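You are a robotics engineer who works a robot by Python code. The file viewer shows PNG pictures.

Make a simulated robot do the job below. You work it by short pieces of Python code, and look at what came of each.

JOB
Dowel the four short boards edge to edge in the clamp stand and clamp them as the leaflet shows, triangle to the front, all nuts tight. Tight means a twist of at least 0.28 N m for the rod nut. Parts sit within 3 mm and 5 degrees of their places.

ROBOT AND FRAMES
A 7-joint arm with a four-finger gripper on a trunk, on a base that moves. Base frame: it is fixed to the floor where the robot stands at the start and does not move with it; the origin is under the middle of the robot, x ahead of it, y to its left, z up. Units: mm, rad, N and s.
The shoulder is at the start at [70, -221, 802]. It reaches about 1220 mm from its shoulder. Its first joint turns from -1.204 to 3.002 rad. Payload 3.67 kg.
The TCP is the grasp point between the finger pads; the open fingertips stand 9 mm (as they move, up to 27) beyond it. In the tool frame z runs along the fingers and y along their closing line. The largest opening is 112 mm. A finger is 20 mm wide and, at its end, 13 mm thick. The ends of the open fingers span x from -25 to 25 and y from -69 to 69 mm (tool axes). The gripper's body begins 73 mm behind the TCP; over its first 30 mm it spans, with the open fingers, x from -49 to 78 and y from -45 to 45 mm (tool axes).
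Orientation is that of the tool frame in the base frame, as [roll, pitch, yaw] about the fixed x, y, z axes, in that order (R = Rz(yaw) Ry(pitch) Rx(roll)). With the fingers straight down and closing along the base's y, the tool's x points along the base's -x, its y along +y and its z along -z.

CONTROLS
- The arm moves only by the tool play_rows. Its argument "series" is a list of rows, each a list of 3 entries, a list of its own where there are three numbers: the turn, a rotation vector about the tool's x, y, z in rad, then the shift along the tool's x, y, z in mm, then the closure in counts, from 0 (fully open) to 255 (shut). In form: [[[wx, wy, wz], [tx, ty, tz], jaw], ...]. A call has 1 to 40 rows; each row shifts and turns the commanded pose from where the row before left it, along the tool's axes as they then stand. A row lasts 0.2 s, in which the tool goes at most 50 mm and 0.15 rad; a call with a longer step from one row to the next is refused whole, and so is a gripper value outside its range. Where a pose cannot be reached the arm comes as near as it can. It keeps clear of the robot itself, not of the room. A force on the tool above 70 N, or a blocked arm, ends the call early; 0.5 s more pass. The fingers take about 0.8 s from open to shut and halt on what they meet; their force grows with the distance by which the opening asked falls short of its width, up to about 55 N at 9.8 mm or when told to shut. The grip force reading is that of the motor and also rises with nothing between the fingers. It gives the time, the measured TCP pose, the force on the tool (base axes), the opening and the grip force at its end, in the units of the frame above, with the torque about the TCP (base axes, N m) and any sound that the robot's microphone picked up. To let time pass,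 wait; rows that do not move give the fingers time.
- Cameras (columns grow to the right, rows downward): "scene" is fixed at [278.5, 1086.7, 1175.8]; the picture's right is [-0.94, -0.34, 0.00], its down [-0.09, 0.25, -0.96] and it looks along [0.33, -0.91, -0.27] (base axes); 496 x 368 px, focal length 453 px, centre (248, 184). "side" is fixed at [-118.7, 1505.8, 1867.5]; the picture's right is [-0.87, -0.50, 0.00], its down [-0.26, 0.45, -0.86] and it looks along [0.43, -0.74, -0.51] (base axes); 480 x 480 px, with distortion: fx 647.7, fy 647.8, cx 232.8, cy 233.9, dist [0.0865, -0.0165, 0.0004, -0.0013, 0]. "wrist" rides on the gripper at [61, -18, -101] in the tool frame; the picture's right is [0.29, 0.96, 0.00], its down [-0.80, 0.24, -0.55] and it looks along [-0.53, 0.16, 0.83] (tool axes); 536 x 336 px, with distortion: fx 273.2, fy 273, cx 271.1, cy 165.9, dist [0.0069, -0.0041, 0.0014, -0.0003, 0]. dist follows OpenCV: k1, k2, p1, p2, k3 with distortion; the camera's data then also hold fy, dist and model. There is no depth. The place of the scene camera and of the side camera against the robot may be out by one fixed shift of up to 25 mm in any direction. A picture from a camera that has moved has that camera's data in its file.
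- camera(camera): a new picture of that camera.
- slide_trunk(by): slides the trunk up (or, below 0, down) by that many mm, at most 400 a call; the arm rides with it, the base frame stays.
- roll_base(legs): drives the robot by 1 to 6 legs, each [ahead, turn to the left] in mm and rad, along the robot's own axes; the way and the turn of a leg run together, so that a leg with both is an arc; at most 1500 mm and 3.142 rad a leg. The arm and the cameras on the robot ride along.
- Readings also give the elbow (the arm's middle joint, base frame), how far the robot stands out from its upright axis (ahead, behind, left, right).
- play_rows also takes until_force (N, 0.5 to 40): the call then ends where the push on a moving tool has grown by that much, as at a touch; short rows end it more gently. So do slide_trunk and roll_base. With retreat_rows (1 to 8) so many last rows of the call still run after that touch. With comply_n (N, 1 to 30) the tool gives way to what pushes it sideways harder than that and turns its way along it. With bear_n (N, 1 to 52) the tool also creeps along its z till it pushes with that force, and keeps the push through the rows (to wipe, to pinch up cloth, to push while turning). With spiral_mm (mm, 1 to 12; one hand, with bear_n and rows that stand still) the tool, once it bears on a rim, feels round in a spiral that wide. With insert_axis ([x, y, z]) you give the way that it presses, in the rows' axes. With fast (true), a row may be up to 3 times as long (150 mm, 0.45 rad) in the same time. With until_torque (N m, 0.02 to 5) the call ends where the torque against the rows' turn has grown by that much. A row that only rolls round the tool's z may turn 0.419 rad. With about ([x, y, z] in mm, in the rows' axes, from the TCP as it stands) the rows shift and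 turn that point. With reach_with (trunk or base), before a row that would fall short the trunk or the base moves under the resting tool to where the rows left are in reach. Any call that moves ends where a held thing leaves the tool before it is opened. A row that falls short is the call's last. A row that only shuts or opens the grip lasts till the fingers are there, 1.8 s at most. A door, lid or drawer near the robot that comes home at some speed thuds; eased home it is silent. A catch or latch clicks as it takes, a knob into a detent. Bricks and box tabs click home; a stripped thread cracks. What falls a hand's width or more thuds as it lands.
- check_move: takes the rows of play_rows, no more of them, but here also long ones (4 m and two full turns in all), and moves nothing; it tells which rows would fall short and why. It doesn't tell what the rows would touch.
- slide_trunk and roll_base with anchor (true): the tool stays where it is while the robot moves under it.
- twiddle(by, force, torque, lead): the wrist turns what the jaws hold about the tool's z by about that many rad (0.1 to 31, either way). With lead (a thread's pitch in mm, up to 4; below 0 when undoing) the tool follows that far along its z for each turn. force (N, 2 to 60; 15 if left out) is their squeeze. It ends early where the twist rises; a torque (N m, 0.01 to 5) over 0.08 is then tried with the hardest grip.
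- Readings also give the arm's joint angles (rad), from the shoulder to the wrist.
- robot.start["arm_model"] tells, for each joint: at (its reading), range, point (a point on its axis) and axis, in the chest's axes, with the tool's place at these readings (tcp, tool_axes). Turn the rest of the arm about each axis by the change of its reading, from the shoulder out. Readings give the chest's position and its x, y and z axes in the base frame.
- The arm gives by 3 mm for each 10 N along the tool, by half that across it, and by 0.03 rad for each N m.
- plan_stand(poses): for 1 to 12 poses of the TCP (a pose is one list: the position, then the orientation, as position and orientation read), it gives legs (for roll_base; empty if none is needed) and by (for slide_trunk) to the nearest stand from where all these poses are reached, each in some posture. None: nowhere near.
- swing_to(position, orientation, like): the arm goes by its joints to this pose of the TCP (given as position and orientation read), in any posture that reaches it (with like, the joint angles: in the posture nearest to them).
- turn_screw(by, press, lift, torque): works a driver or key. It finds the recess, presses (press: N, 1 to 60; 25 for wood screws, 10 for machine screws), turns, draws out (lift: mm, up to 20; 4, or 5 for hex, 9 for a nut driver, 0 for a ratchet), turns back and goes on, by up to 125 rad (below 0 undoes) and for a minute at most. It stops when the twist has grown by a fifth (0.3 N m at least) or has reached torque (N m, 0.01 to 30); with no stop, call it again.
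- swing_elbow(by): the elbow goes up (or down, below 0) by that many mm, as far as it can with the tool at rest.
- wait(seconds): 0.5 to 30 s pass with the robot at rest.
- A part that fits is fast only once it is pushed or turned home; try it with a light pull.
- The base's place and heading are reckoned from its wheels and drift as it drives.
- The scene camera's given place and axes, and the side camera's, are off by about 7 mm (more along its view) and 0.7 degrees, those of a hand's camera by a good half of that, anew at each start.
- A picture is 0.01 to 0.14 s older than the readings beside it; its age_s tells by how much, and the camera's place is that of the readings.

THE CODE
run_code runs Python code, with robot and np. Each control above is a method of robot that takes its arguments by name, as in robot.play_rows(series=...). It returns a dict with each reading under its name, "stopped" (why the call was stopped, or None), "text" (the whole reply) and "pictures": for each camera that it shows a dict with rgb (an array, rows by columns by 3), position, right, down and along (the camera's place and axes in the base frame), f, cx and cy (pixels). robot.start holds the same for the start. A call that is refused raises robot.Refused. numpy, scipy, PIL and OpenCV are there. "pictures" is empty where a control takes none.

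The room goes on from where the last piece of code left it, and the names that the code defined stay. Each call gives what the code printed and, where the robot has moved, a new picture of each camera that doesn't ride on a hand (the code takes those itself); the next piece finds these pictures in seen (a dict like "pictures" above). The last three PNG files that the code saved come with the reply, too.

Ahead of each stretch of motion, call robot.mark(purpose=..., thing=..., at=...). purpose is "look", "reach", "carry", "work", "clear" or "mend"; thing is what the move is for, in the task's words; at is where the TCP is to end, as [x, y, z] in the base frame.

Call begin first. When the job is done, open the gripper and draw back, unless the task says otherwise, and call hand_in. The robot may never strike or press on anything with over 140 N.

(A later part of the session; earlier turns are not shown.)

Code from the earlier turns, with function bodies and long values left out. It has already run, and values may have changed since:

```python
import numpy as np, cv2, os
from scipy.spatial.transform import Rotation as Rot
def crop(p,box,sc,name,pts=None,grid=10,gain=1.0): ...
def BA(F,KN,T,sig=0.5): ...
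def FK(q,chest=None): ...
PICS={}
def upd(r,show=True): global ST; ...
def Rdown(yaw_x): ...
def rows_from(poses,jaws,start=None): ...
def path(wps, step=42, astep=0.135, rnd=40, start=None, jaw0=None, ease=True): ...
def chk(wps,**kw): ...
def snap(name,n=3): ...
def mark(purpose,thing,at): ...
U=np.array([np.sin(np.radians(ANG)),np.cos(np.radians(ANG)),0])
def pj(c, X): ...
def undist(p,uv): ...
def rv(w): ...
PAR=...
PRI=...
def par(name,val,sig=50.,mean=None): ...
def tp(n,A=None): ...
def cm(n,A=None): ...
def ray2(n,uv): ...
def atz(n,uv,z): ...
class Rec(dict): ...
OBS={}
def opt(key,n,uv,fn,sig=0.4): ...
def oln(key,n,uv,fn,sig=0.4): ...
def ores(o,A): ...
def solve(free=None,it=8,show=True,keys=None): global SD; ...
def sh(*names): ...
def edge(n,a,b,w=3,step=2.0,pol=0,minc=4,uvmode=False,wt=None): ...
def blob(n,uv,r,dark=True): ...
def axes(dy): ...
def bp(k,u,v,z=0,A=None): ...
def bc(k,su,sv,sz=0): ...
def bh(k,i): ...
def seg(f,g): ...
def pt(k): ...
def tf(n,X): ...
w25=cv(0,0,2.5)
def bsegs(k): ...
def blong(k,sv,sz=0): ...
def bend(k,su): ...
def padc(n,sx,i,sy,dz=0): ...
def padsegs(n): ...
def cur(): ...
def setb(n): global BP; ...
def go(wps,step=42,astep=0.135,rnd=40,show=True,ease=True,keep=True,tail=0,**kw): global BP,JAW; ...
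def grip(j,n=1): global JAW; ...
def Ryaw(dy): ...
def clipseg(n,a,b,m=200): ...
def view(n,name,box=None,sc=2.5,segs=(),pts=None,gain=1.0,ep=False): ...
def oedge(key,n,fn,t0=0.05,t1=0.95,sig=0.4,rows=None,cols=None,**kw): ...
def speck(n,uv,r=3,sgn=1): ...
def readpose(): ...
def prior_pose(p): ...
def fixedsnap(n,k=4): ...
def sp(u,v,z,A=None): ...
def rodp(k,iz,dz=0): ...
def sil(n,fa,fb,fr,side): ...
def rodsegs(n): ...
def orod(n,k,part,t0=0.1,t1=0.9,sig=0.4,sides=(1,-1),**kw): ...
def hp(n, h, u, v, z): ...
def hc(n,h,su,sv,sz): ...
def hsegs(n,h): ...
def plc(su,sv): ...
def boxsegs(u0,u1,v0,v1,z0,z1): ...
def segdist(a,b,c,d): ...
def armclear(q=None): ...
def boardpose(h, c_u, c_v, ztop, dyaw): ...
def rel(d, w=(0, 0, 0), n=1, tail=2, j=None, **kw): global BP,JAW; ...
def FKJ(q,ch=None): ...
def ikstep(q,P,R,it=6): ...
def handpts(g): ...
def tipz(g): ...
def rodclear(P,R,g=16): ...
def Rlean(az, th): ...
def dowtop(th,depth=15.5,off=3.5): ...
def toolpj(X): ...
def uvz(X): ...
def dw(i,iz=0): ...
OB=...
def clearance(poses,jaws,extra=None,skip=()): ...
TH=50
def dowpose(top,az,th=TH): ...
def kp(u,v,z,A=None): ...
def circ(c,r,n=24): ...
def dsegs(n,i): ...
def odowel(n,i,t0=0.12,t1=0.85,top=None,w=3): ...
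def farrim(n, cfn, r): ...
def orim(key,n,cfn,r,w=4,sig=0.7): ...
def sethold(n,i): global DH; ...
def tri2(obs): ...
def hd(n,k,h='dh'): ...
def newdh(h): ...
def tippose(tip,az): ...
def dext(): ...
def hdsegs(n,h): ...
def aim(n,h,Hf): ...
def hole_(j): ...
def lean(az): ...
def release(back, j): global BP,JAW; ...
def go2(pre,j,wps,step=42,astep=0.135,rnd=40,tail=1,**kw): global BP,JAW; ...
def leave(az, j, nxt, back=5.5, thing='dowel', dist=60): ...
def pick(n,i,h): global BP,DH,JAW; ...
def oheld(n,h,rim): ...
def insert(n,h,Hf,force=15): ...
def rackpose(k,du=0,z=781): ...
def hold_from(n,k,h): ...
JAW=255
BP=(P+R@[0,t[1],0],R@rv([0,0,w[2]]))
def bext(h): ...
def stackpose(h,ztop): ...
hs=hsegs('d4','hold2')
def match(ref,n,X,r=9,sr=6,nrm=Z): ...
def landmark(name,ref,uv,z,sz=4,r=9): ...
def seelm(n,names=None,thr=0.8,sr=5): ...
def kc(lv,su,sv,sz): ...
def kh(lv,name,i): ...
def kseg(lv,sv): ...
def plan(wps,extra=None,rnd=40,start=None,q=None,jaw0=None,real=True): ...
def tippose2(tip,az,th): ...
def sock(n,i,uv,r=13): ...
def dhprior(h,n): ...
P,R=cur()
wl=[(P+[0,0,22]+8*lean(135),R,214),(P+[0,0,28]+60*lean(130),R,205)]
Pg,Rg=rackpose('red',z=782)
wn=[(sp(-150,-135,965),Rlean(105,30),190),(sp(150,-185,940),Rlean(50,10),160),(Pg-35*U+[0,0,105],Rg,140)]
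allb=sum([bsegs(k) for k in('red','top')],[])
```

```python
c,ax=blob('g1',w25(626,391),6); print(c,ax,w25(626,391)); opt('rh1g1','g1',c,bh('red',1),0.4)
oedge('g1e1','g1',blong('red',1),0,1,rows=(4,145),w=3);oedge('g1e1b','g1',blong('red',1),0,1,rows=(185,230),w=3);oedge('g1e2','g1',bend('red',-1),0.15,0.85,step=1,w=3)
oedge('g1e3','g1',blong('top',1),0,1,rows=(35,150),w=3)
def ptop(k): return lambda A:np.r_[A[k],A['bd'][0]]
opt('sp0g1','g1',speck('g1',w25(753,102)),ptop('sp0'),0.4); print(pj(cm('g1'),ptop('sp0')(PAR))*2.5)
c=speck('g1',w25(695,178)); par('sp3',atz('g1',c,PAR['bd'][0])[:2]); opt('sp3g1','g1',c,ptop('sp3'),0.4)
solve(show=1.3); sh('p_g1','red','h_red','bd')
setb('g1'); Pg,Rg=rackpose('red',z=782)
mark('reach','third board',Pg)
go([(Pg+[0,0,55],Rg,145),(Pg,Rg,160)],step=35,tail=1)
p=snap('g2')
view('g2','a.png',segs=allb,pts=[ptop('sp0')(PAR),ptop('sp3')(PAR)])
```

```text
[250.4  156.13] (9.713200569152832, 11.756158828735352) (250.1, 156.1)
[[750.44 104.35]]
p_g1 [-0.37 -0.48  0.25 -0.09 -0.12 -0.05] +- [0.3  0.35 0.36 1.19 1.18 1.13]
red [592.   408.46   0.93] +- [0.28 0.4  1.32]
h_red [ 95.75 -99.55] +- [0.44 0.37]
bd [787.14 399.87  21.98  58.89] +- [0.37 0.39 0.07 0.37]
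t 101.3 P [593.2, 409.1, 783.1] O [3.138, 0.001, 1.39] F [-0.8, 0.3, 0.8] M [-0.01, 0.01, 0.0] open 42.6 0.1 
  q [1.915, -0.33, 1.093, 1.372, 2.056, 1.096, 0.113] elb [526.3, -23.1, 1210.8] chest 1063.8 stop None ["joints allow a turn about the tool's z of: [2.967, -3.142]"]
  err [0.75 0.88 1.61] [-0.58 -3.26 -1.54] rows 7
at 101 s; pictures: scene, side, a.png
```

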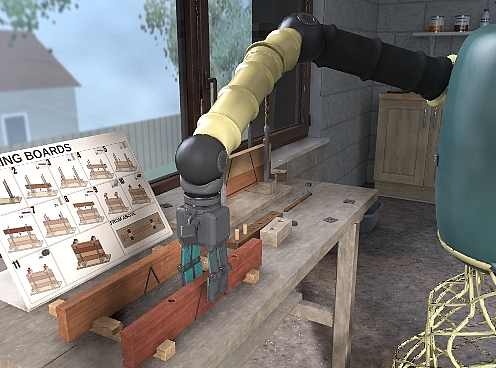

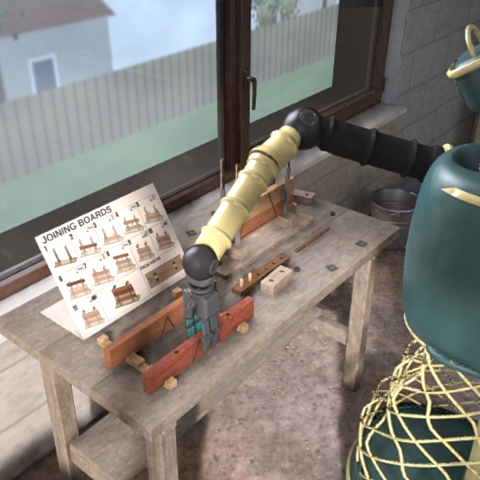

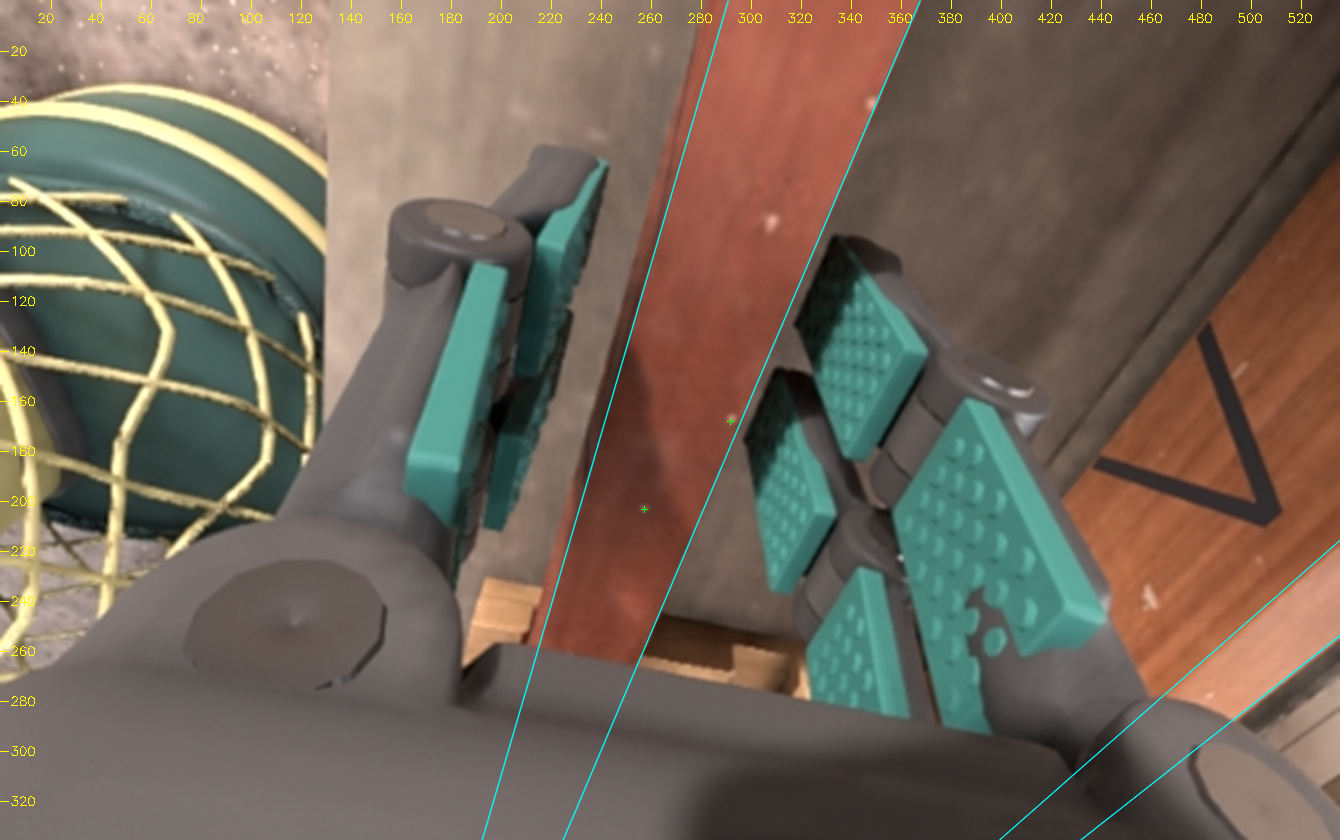

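```python
oedge('g2e1','g2',blong('red',1),0,1,rows=(50,240),w=4)
opt('sp0g2','g2',speck('g2',w25(731,419)),ptop('sp0'),0.5); opt('sp3g2','g2',speck('g2',w25(644,507)),ptop('sp3'),0.7)
solve(show=1.3); sh('p_g2','red')
def gripboard(n,k,h):
    global JAW,BP
    t,w=hold_from(n,k,h); setb(n); P,R=cur()
    r=robot.play_rows(series=[[[0,0,round(w[2]*1e-3,4)],[0,round(t[1],2),0],190],[[0,0,0],[0,0,0],255]]); upd(r); JAW=255; BP=(P+R@[0,t[1],0],R@rv([0,0,w[2]]))
gripboard('g2','red','hold3')
p=snap('g3'); print(speck('g2',w25(731,419)),speck('g3',w25(735,420)))
P,R=cur(); Pt,Rt=stackpose('hold3',PAR['sb'][3]+2*PAR['bH'][0]); print(Pt)
wp=[(P+[0,0,90],R),(sp(470,-190,1050),R),(sp(330,-80,1138),R),(Pt*[1,1,0]+[0,0,1135],Rt),(Pt+[0,0,28],Rt)]
OB.pop('red')
plan(wp,bext('hold3'),rnd=50);
```

```text
p_g2 [-0.04 -0.28  0.11  0.02 -0.02  0.01] +- [0.27 0.42 0.5  1.29 1.3  1.21]
red [592.   408.5    0.88] +- [0.26 0.39 1.25]
board in tool [-0.64 -0.48 -3.78] [ 2.66  0.16 -1.54]
t 102.2 P [593.4, 409.1, 783.2] O [3.14, 0.001, 1.39] F [-0.6, -0.2, 0.8] M [-0.26, 0.14, 0.09] open 22.0 54.9 
  q [1.913, -0.33, 1.093, 1.372, 2.058, 1.098, 0.112] elb [529.1, -21.5, 1208.3] chest 1063.8 stop None ["joints allow a turn about the tool's z of: [2.967, -3.142]"]
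[292.23 166.98] [293.25 166.97]
[ 738.65 -156.04  942.85]
clear {'stack': (28.6, 63), 'table': (23.0, 0), 'd0': (12.1, 63), 'd1': (12.1, 63), 'LB': (11.3, 63), 'LF': (10.7, 61), 'RB': (10.8, 61), 'RF': (11.2, 63)} of 64
arm 156 margins [0.72 0.08 1.27 0.73 0.64 0.43 2.52] end [ 2.11  0.69  1.1   1.79  1.95  1.39 -0.43]
every row is in reach
at 102 s; pictures: scene, side
```

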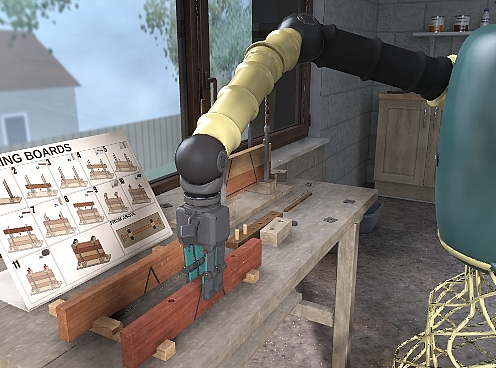

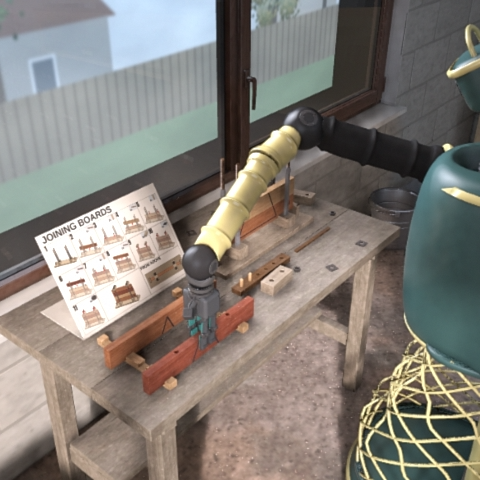

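```python
mark('carry','third board',Pt)
go(wp,step=42,rnd=50,tail=1)
print(armclear())
def boardhover(n,h,lv):
    global hs
    p=snap(n); fixedsnap(n,6)
    hs=hsegs(n,h)
    seelm(n)
    oedge(n+'e2',n,seg(plc(1,-1),plc(-1,-1)),0,1,rows=(4,80),w=2.5)
    oedge(n+'e1',n,hs[1],0,1,rows=(4,88),w=3)
    for i in(4,5): oedge('hS%s%d'%(n,i),'S'+n,hs[i],0.1,0.8,w=2,sig=.4)
    oedge('hS%s2'%n,'S'+n,hs[2],0.02,0.15,w=2); oedge('hS%s2b'%n,'S'+n,hs[2],0.68,0.8,w=2)
    solve(show=1.3); sh('p_'+n,h,'sb','st')
    view(n,'a.png',segs=[f(PAR) for f in hs[:2]]+[seg(plc(1,-1),plc(-1,-1))(PAR),seg(plc(1,1),plc(-1,1))(PAR)],pts=[PAR['nutB'],PAR['wC'],PAR['wB']])
    view('S'+n,'b.png',(185,85,285,200),10,segs=[f(PAR) for f in hs]+[kseg(lv-1,-1)(PAR)])
    setb(n); Pt,Rt=stackpose(h,PAR['sb'][3]+lv*PAR['bH'][0]); P,R=cur(); print(P-Pt,Rot.from_matrix(R@Rt.T).as_rotvec()*1e3)
    return Pt,Rt
Pt,Rt=boardhover('g4','hold3',2)
print(speck('g4',w25(735,420)),speck('g4',w25(773,222),4),speck('g3',w25(773,222),4))
```

```text
t 107.5 P [737.2, -159.2, 968.6] O [3.137, -0.001, 1.39] F [0.5, 0.6, -2.5] M [-0.01, 0.02, 0.02] open 22.0 54.4 
  q [2.112, 0.693, 1.093, 1.796, 1.948, 1.379, -0.422] elb [440.0, -528.2, 1269.4] chest 1063.4 stop None ["joints allow a turn about the tool's z of: [4.014, -2.618]"]
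  err [-1.48 -2.22 -3.06] [ 0.82 -4.12 -1.43] rows 26
{'LB': 187, 'LF': 187, 'RB': 169, 'RF': 153}
g4 L_wr 0.95 [-0.6 -0.1]; g4 L_pen 0.98 [0.1 0.3]; g4 L_nut 0.98 [-0.6 -0.2]; g4 L_wc 0.99 [-0.7 -0.1]; g4 L_s1 0.99 [-0.7 -0.1]; 
p_g4 [ 0.36  0.15 -0.    0.01 -0.63 -0.38] +- [0.32 0.35 0.37 1.11 1.01 0.93]
hold3 [-0.57  0.12 -3.74 -0.08  0.49  0.25] +- [0.38 0.11 0.32 1.99 1.4  0.93]
sb [ -0.11  -0.03   1.76 827.43  -0.45] +- [0.29 0.18 1.23 0.28 4.  ]
st [ 738.55 -156.58   -0.66] +- [0.23 0.3  1.25]
[-0.77 -2.03 24.62] [ 1.23 -4.09 -2.61]
[293.13 167.03] [309.49  88.23] [309.52  88.22]
at 107 s; pictures: scene, side, a.png, b.png
```

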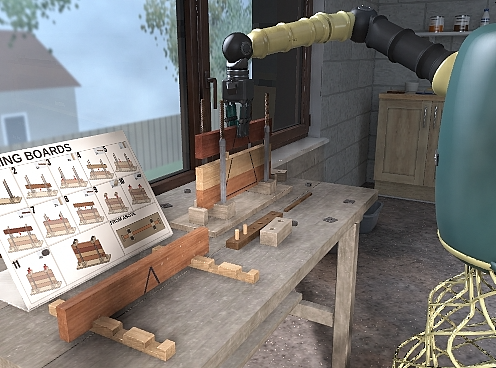

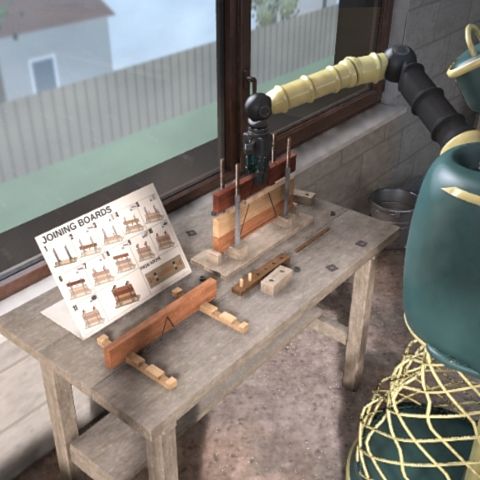

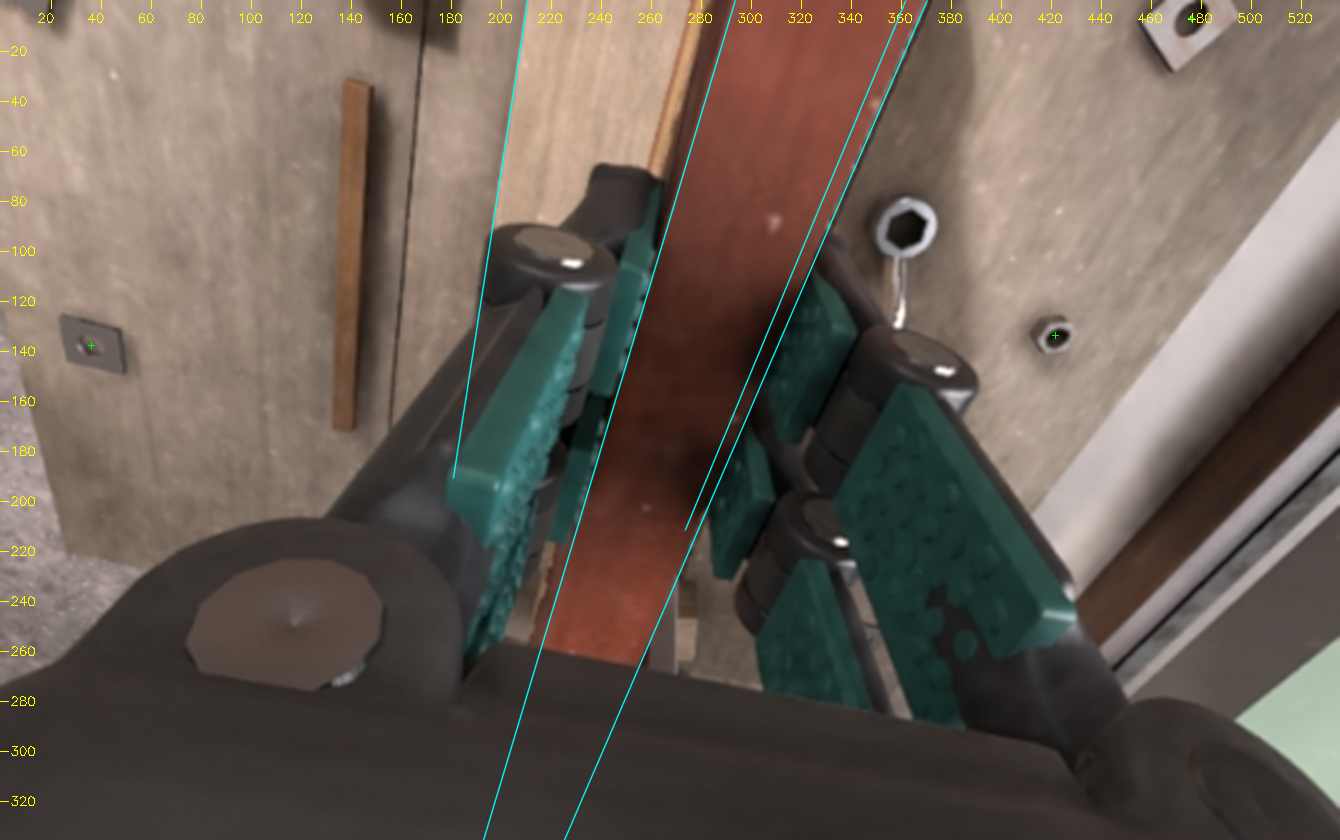

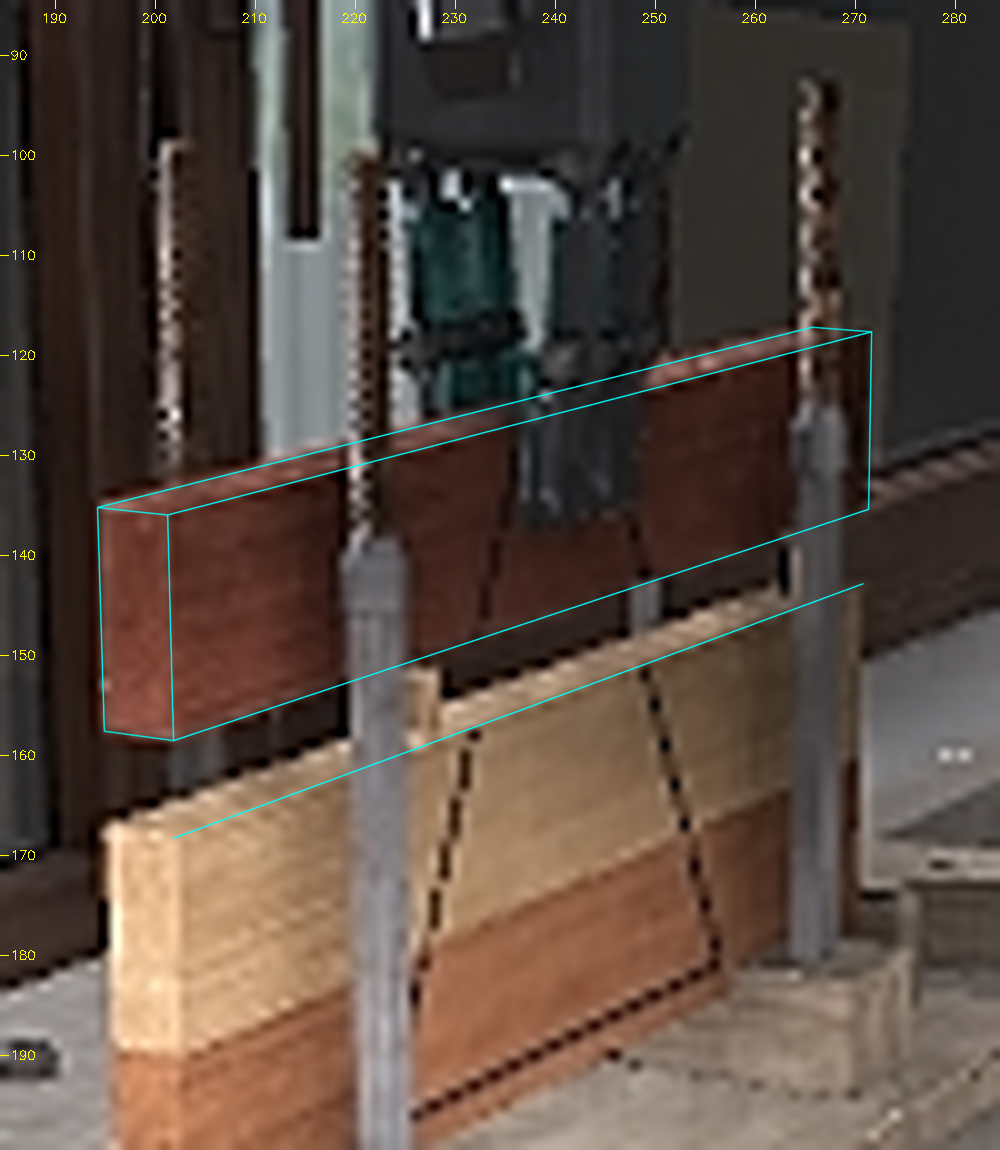

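```python
def seat(Pt,Rt,n,h,lv,thing):
    mark('work',thing,Pt)
    go([(Pt+[0,0,21.5],Rt),(Pt+[0,0,-8],Rt)],step=3.2,rnd=0,ease=False,until_force=18)
    print('gap',cur()[0]-Pt)
    p=snap(n); fixedsnap(n,4)
    crop(PICS['S'+n],(185,85,285,215),9,'b.png');crop(PICS['D'+n],(200,135,305,260),9,'c.png')
seat(Pt,Rt,'g5','hold3',2,'third board')
```

```text
t 109.9 P [738.3, -156.6, 942.9] O [-3.137, 0.001, 1.39] F [-0.7, -0.5, 12.6] M [-0.1, 0.12, -0.02] open 22.0 54.5 
  q [2.086, 0.686, 1.077, 1.799, 1.93, 1.353, -0.419] elb [445.4, -525.3, 1256.9] chest 1063.8 stop None ["joints allow a turn about the tool's z of: [4.014, -2.618]"]
  err [-0.15 -0.09  7.24] [-0.66  4.46 -0.17] rows 11
gap [-0.15 -0.09 -0.76]
at 110 s; pictures: scene, side, b.png, c.png
```

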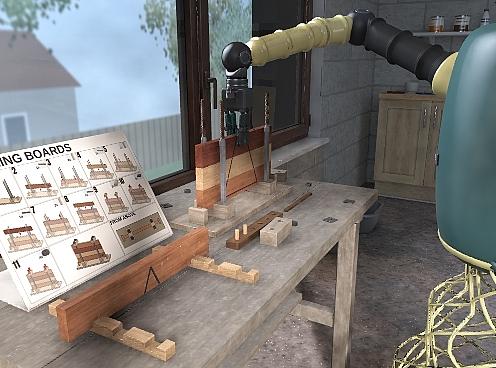

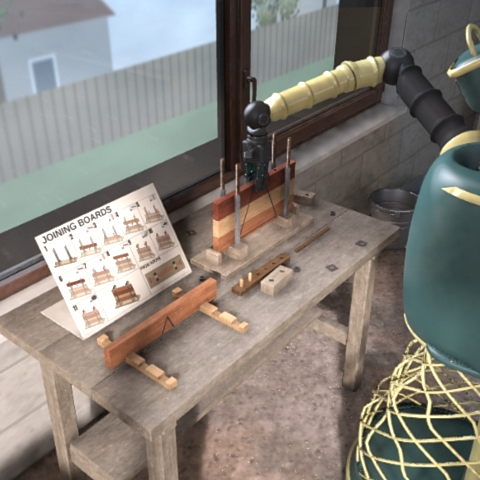

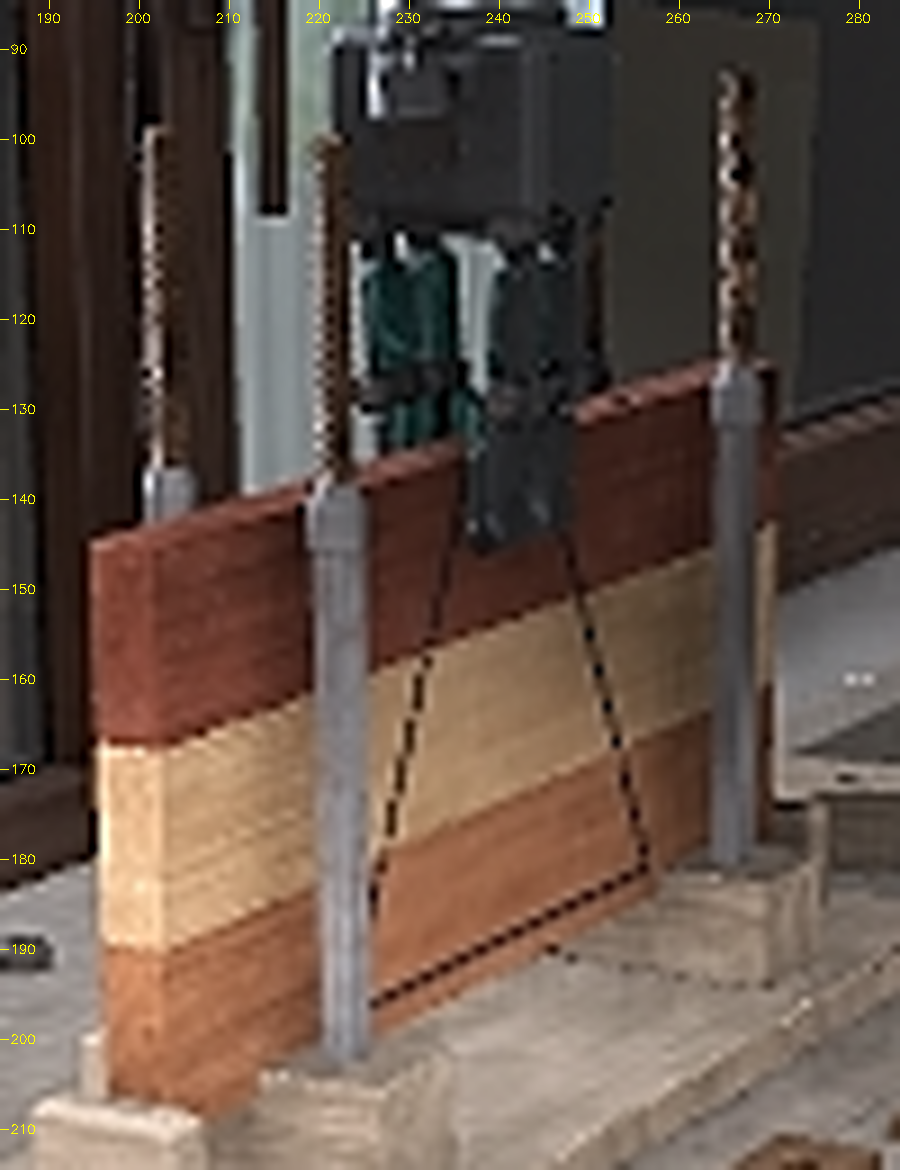

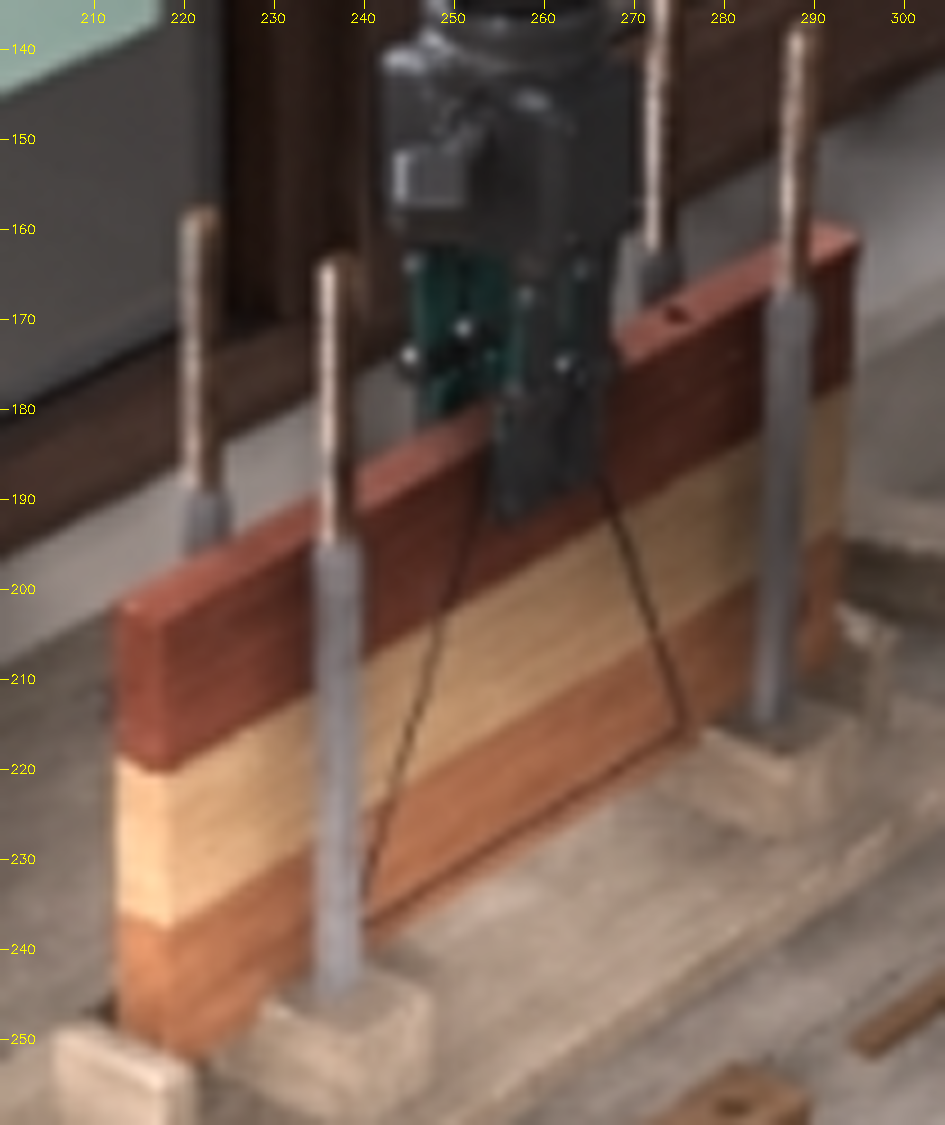

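```python
seelm('g5'); oedge('g5e2','g5',seg(plc(1,-1),plc(-1,-1)),0,1,rows=(4,80),w=2.5)
OBS['seat3']=('f','g5',None,lambda A:hp('g5','hold3',0,0,0)(A)-kp(0,0,2*A['bH'][0],A),0.35)
solve(show=1.3); sh('p_g5','bH','sb','hold3')
OB['stack']=(-200,200,-11,11,766,947); OB.pop('d0');OB.pop('d1')
setb('g5'); P,R=cur()
Pd,Rd=dowpose(dw(1)(PAR),100)
wu=[(P+[0,0,55],R,160)]
wn=[(sp(10,-90,1000),Rlean(30,12),180),(sp(180,-155,880),Rlean(88,45),195),(Pd+[0,0,28],Rd,195),(Pd,Rd,195)]
q=plan(wu+wn,jaw0=165,rnd=35,real=False)
DH=dowtop(TH); H=kh(2,'red',0)(PAR)
wp=[(Pd+[0,0,50],Rd),tippose(sp(45,-85,955),125),tippose(H+20*lean(135)+[0,0,15],135),tippose(H+[0,0,10],135)]
q=plan(wp,dext(),start=(Pd,Rd),q=q,jaw0=255)
poses,jaws=path(wu+wn+wp+[tippose(H-[0,0,18],135)],step=100,astep=0.3,rnd=20,ease=False); print(robot.check_move(series=rows_from(poses,jaws))['text'])
```

```text
g5 L_wr 0.96 [ 0.1 -0.3]; g5 L_pen 0.98 [ 0.7 -0.2]; g5 L_nut 0.98 [ 0.  -0.4]; g5 L_wc 0.99 [-0.1 -0.2]; g5 L_s1 0.99 [ 0.  -0.3]; 
p_g5 [-0.18 -0.01  0.49 -0.33  0.17 -0.17] +- [0.31 0.3  0.34 1.11 1.   0.95]
bH [59.65] +- [0.27]
sb [ -0.14  -0.03   1.8  827.4   -0.87] +- [0.28 0.17 1.23 0.28 3.11]
hold3 [-0.45  0.12 -3.73 -0.07  0.49  0.24] +- [0.31 0.11 0.3  1.99 1.4  0.93]
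clear {'stack': (0.0, 0), 'caul1': (15.6, 38), 'table': (26.0, 38)} of 39
arm 145 margins [0.77 0.54 1.45 0.26 0.89 0.51 2.17] end [ 1.99  0.13  0.87  2.23  0.73  1.35 -0.77]
clear {'stack': (9.7, 25), 'caul1': (27.0, 0), 'table': (21.2, 0), 'LB': (12.2, 25), 'LF': (14.1, 25)} of 26
arm 169 margins [0.43 0.55 1.65 0.12 1.81 0.66 1.17] end [ 2.5   0.6   0.63  2.13  1.05  0.34 -1.83]
every row is in reach
at 110 s; pictures: scene, side
```

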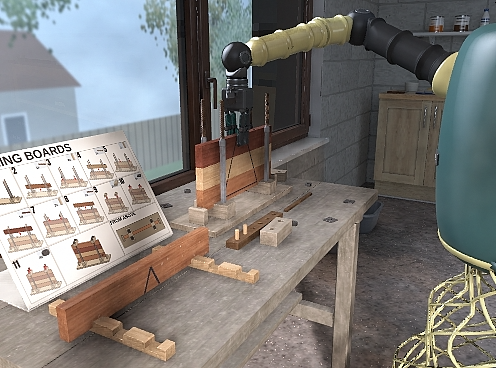

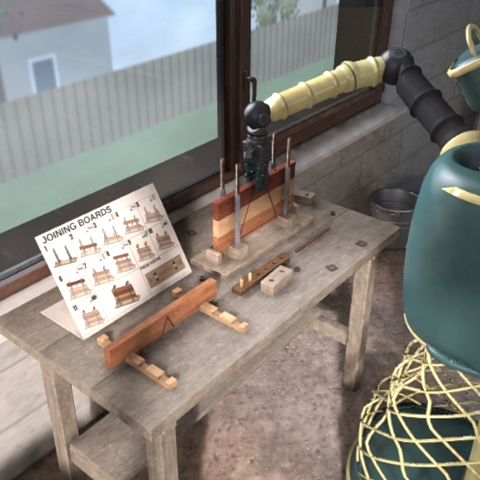

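```python
mark('clear','third board',wu[0][0])
go2(release(7.0,168),168,wu,step=40,tail=0)
mark('reach','dowel',Pd)
go(wn,step=38,rnd=35,tail=1)
p=snap('h1')
view('h1','a.png',segs=sum([dsegs('h1',i) for i in(0,1)],[])+[hole_(0)(PAR),kseg(1,-1)(PAR),kseg(0,-1)(PAR)])
crop(PICS['h1'],(230,30,400,150),7,'b.png')
```

```text
t 111.9 P [738.7, -157.3, 996.2] O [-3.138, -0.003, 1.391] F [-0.5, -0.7, -0.6] M [-0.01, 0.0, -0.02] open 42.0 0.1 
  q [2.142, 0.684, 1.105, 1.773, 1.986, 1.414, -0.44] elb [433.2, -523.8, 1277.0] chest 1064.4 stop None ["joints allow a turn about the tool's z of: [4.014, -2.618]"]
  err [ 0.16  0.14 -1.56] [ 4.11 -1.95  0.82] rows 5
t 116.1 P [624.0, 76.5, 783.5] O [3.139, 0.871, 3.14] F [-0.4, 0.3, -0.1] M [0.03, -0.03, 0.01] open 26.2 0.0 
  q [1.99, 0.136, 0.873, 2.234, 0.731, 1.346, -0.773] elb [553.6, -263.9, 1248.3] chest 1062.5 stop None ["joints allow a turn about the tool's z of: [5.585, -1.745]"]
  err [-0.87  0.38  1.71] [1.26 0.39 5.53] rows 19
at 116 s; pictures: scene, side, a.png, b.png
```

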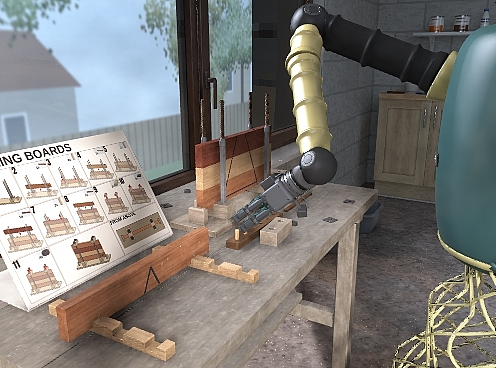

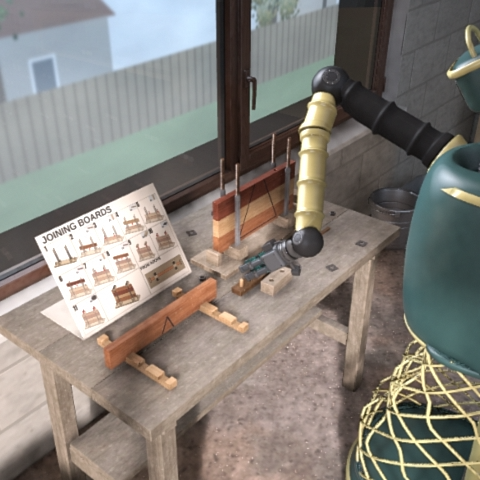

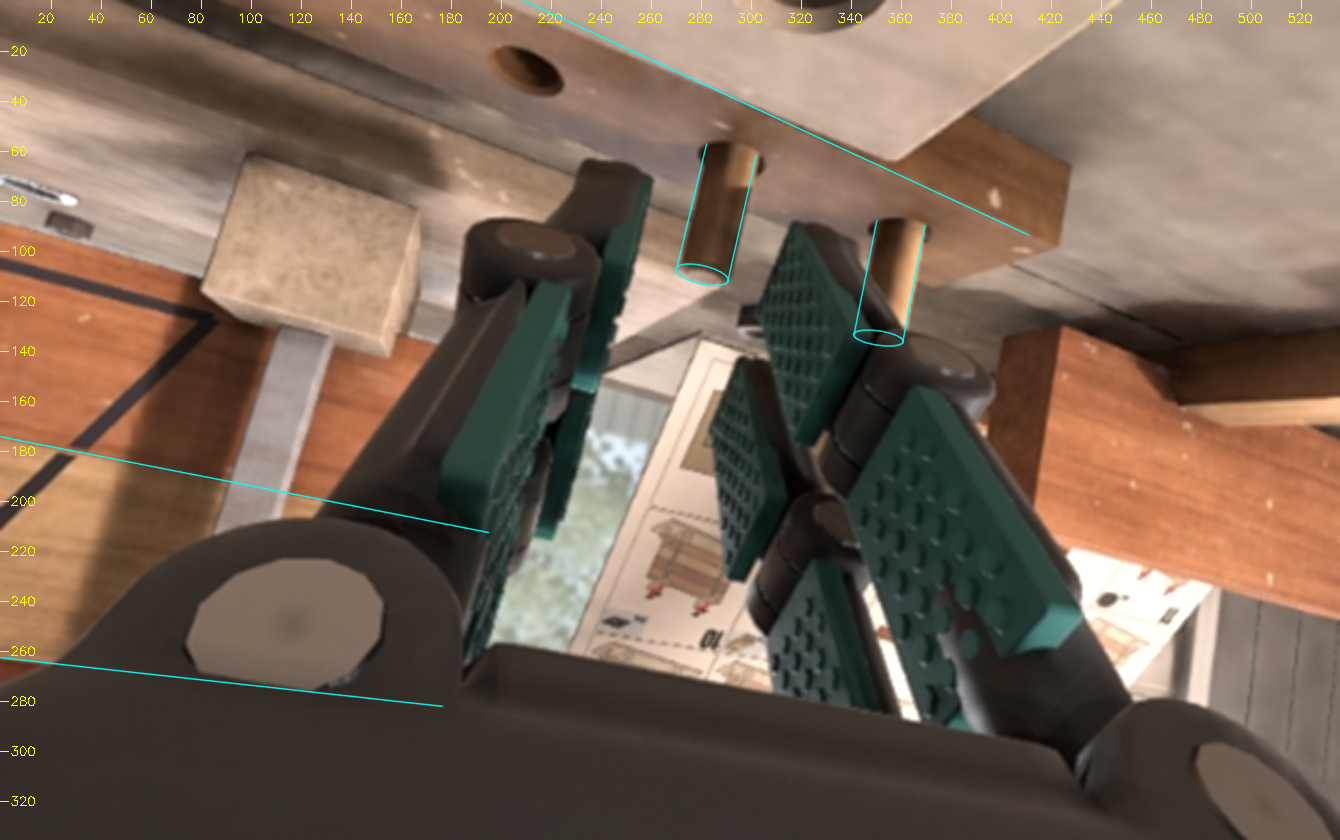

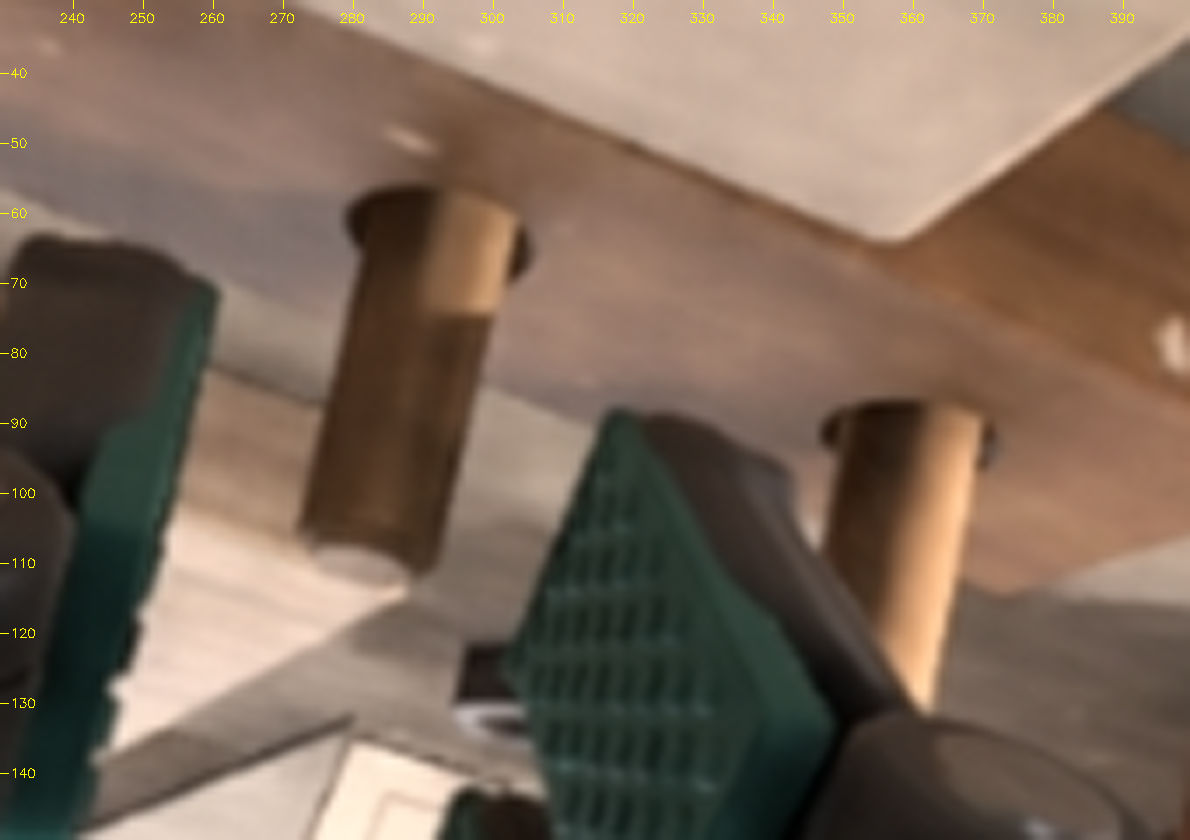

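```python
odowel('h1',1,w=4,t1=0.75); odowel('h1',0,w=4,t0=0.45,t1=0.8)
opt('dwh1_1','h1',(281.3,110.4),dw(1),0.5)
oedge('h1s1','h1',kseg(0,-1),0,1,cols=(35,80),w=3)
orod('h1','LF','s',0.08,0.35,w=4,sig=1.5)
solve(show=1.3); sh('p_h1','sb','dz')
pick('h1',1,'dh5')
P,R=cur(); H=kh(2,'red',0)(PAR)
wp=[(P+[0,0,50],R),tippose(sp(45,-85,955),125),tippose(H+20*lean(135)+[0,0,15],135),tippose(H+[0,0,11],135)]
mark('carry','dowel',tippose(H-[0,0,17.5],135)[0])
go(wp,step=33,astep=0.1,tail=1)
p=snap('h2')
view('h2','a.png',segs=hdsegs('h2','dh5')+rodsegs('h2')+circ(H,5.2)+[kseg(2,1)(PAR),kseg(2,-1)(PAR)])
crop(PICS['h2'],(220,0,380,110),8,'c.png',gain=1.3)
```

```text
p_h1 [-0.19 -0.46 -0.24  0.46  0.21 -0.26] +- [0.41 0.27 0.27 1.18 1.23 1.25]
sb [ -0.2   -0.03   1.73 827.45  -0.82] +- [0.27 0.17 1.22 0.27 3.11]
dz [761.32 735.81   4.89] +- [0.3  0.71 0.03]
trim [0.25 0.3  1.37]
t 116.7 P [625.4, 76.3, 782.9] O [3.139, 0.871, 3.14] F [-0.9, -0.5, 1.4] M [0.01, -0.03, 0.04] open 10.0 55.1 
  q [1.988, 0.134, 0.873, 2.232, 0.731, 1.344, -0.773] elb [551.9, -265.3, 1250.3] chest 1062.5 stop None ["joints allow a turn about the tool's z of: [5.585, -1.745]"]
held (array([10.88,  0.  , 19.72]), array([0.77, 0.  , 0.64]))
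t 119.8 P [748.5, -64.8, 1013.3] O [-3.14, 0.872, -2.542] F [1.0, 0.0, -0.7] M [-0.06, 0.03, 0.0] open 10.0 54.6 
  q [2.492, 0.593, 0.634, 2.129, 1.042, 0.354, -1.815] elb [362.8, -494.4, 1401.3] chest 1063.6 stop None ["joints allow a turn about the tool's z of: [5.411, -3.84]"]
  err [-0.18  2.54 -0.64] [-0.83 -0.38 -6.22] rows 15
at 120 s; pictures: scene, side, a.png, c.png
```

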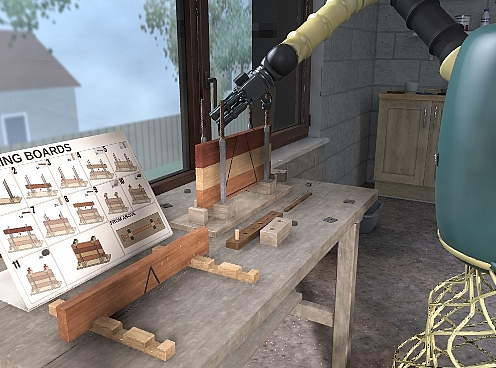

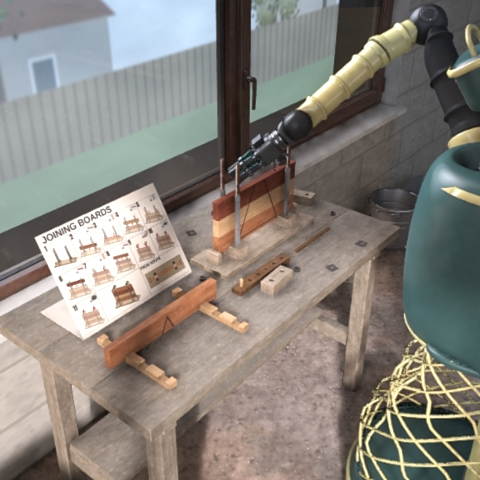

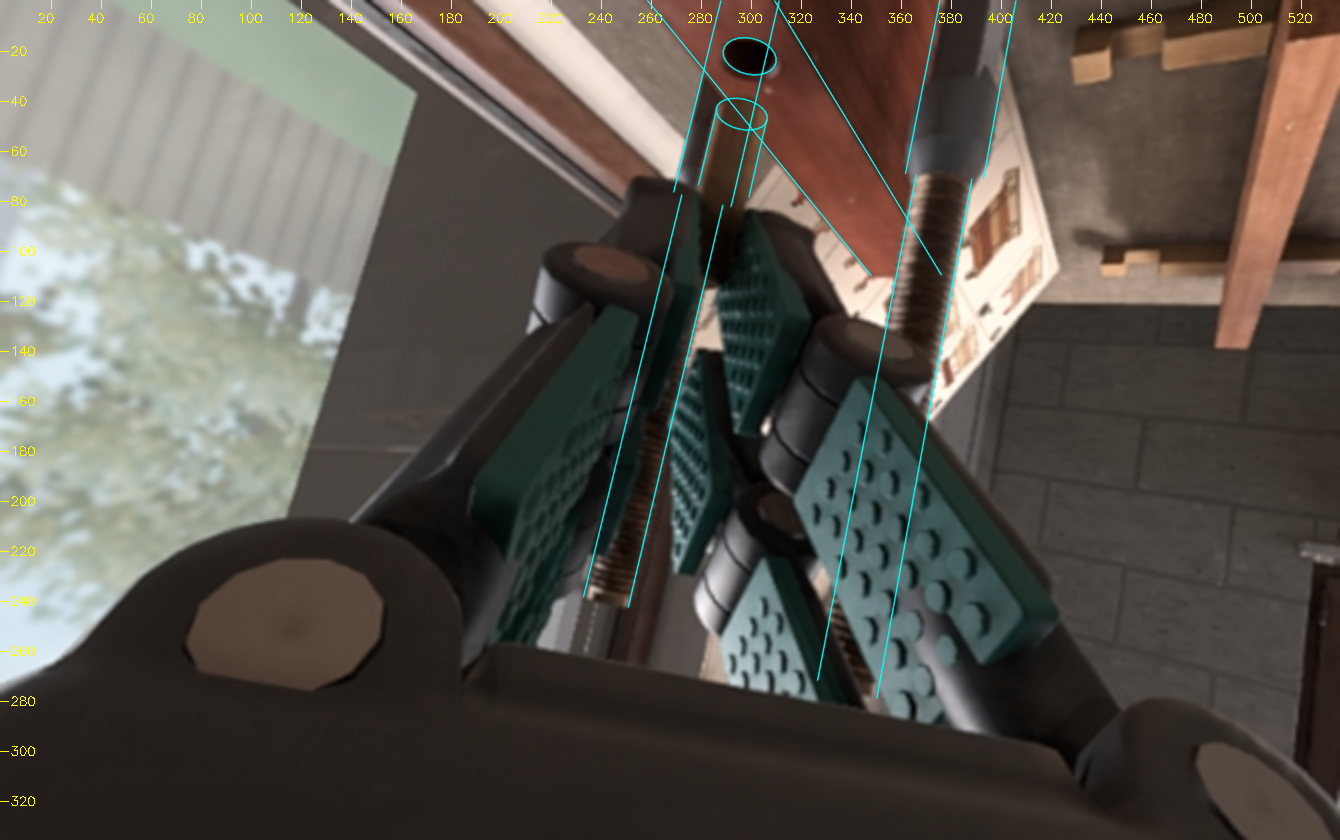

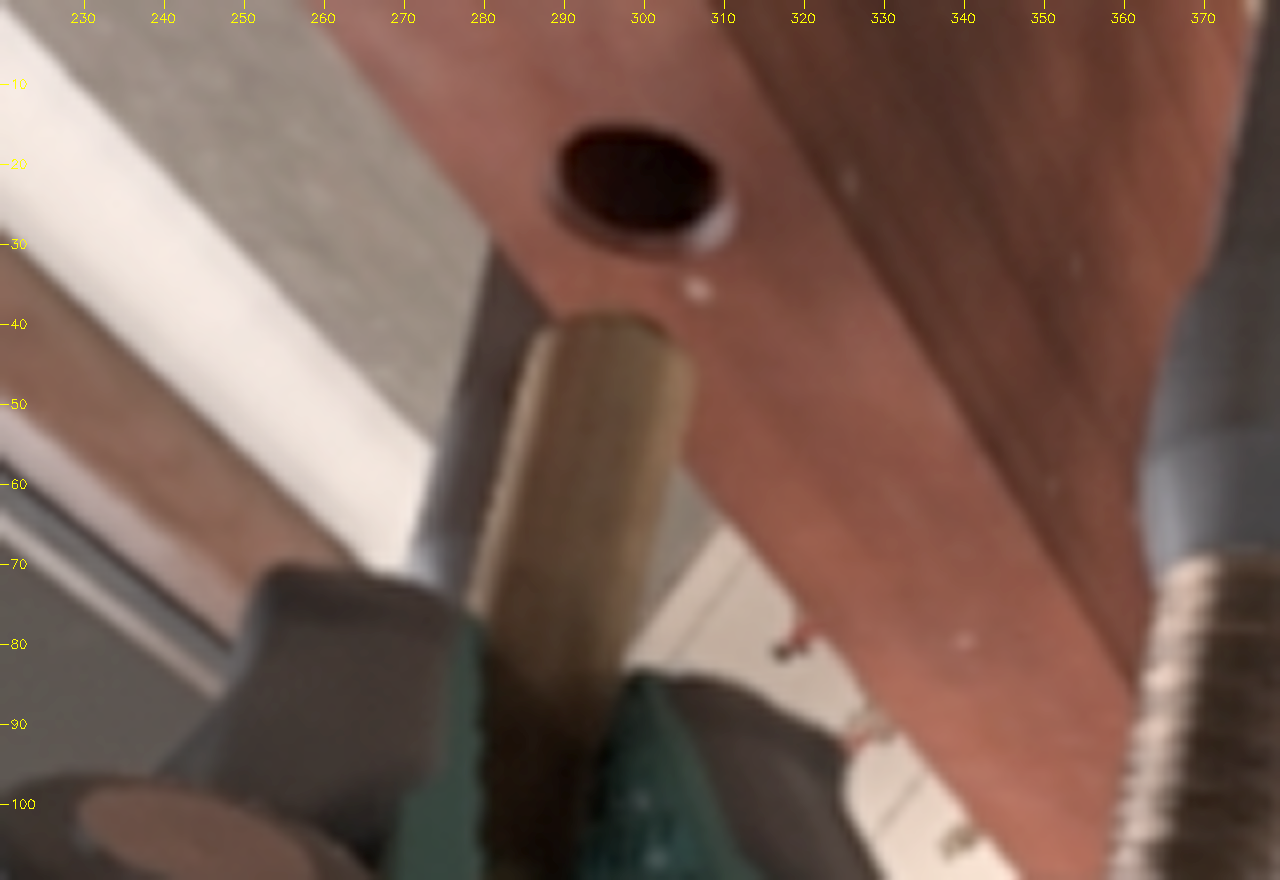

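```python
dhprior('dh5','h2')
opt('h0h2','h2',(299.5,23.3),kh(2,'red',0),0.4)
oheld('h2','dh5',38.6)
oedge('h2e1','h2',kseg(2,1),0,1,cols=(262,280),w=3);oedge('h2e2','h2',kseg(2,1),0,1,cols=(312,345),w=3);oedge('h2e3','h2',kseg(2,-1),0,1,cols=(312,356),w=3)
orod('h2','LF','t',0.05,0.3,w=3,sig=0.8)
solve(show=1.3); sh('p_h2','dh5','sb','h_red','bH','rod')
view('h2','b.png',(215,205,275,265),12,segs=rodsegs('h2')+circ(rodp('LB',2)(PAR),5),gain=1.3)
insert('h2','dh5',kh(2,'red',0))
p=snap('h3'); view('h3','a.png',(220,0,380,130),8,segs=hdsegs('h3','dh5'),gain=1.3)
```

```text
p_h2 [-0.16 -0.13 -0.3   0.1  -0.   -0.16] +- [0.34 0.44 0.43 1.22 1.29 1.21]
dh5 [ 10.95  -0.12  19.74 873.89  -0.85] +- [ 0.33  0.18  0.6  13.24  6.22]
sb [ -0.18  -0.04   1.7  827.44  -0.27] +- [0.26 0.17 1.19 0.27 2.63]
h_red [ 95.88 -99.52] +- [0.37 0.36]
bH [59.7] +- [0.24]
rod [ 129.84   30.04 1058.75  955.75  777.18] +- [0.26 0.17 0.55 1.78 1.41]
tip-hole [-0.08  1.23  9.68] axis [   -0.81    -2.84 -1000.  ]
t 122.7 P [748.3, -67.5, 985.8] O [-3.137, 0.873, -2.54] F [-0.6, 1.0, 2.2] M [0.03, 0.04, 0.0] open 10.0 54.9 
  q [2.426, 0.627, 0.663, 2.143, 0.93, 0.396, -1.756] elb [376.4, -505.5, 1373.3] chest 1063.5 stop stopped in row 11: the force on the tool changed by as much as was asked; the commanded pose now lies on the row's line, as far along as the tool got ["joints allow a turn about the tool's z of: [5.411, -3.665]", "stopped in row 11: the force on the tool changed by as much as was asked; the commanded pose now lies on the row's line, as far along as the tool got"]
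  err [-0.73 -0.73  9.2 ] [ 0.5  -3.56 -0.07] rows 11
depth 16.802685235332888
at 123 s; pictures: scene, side, b.png, a.png
```

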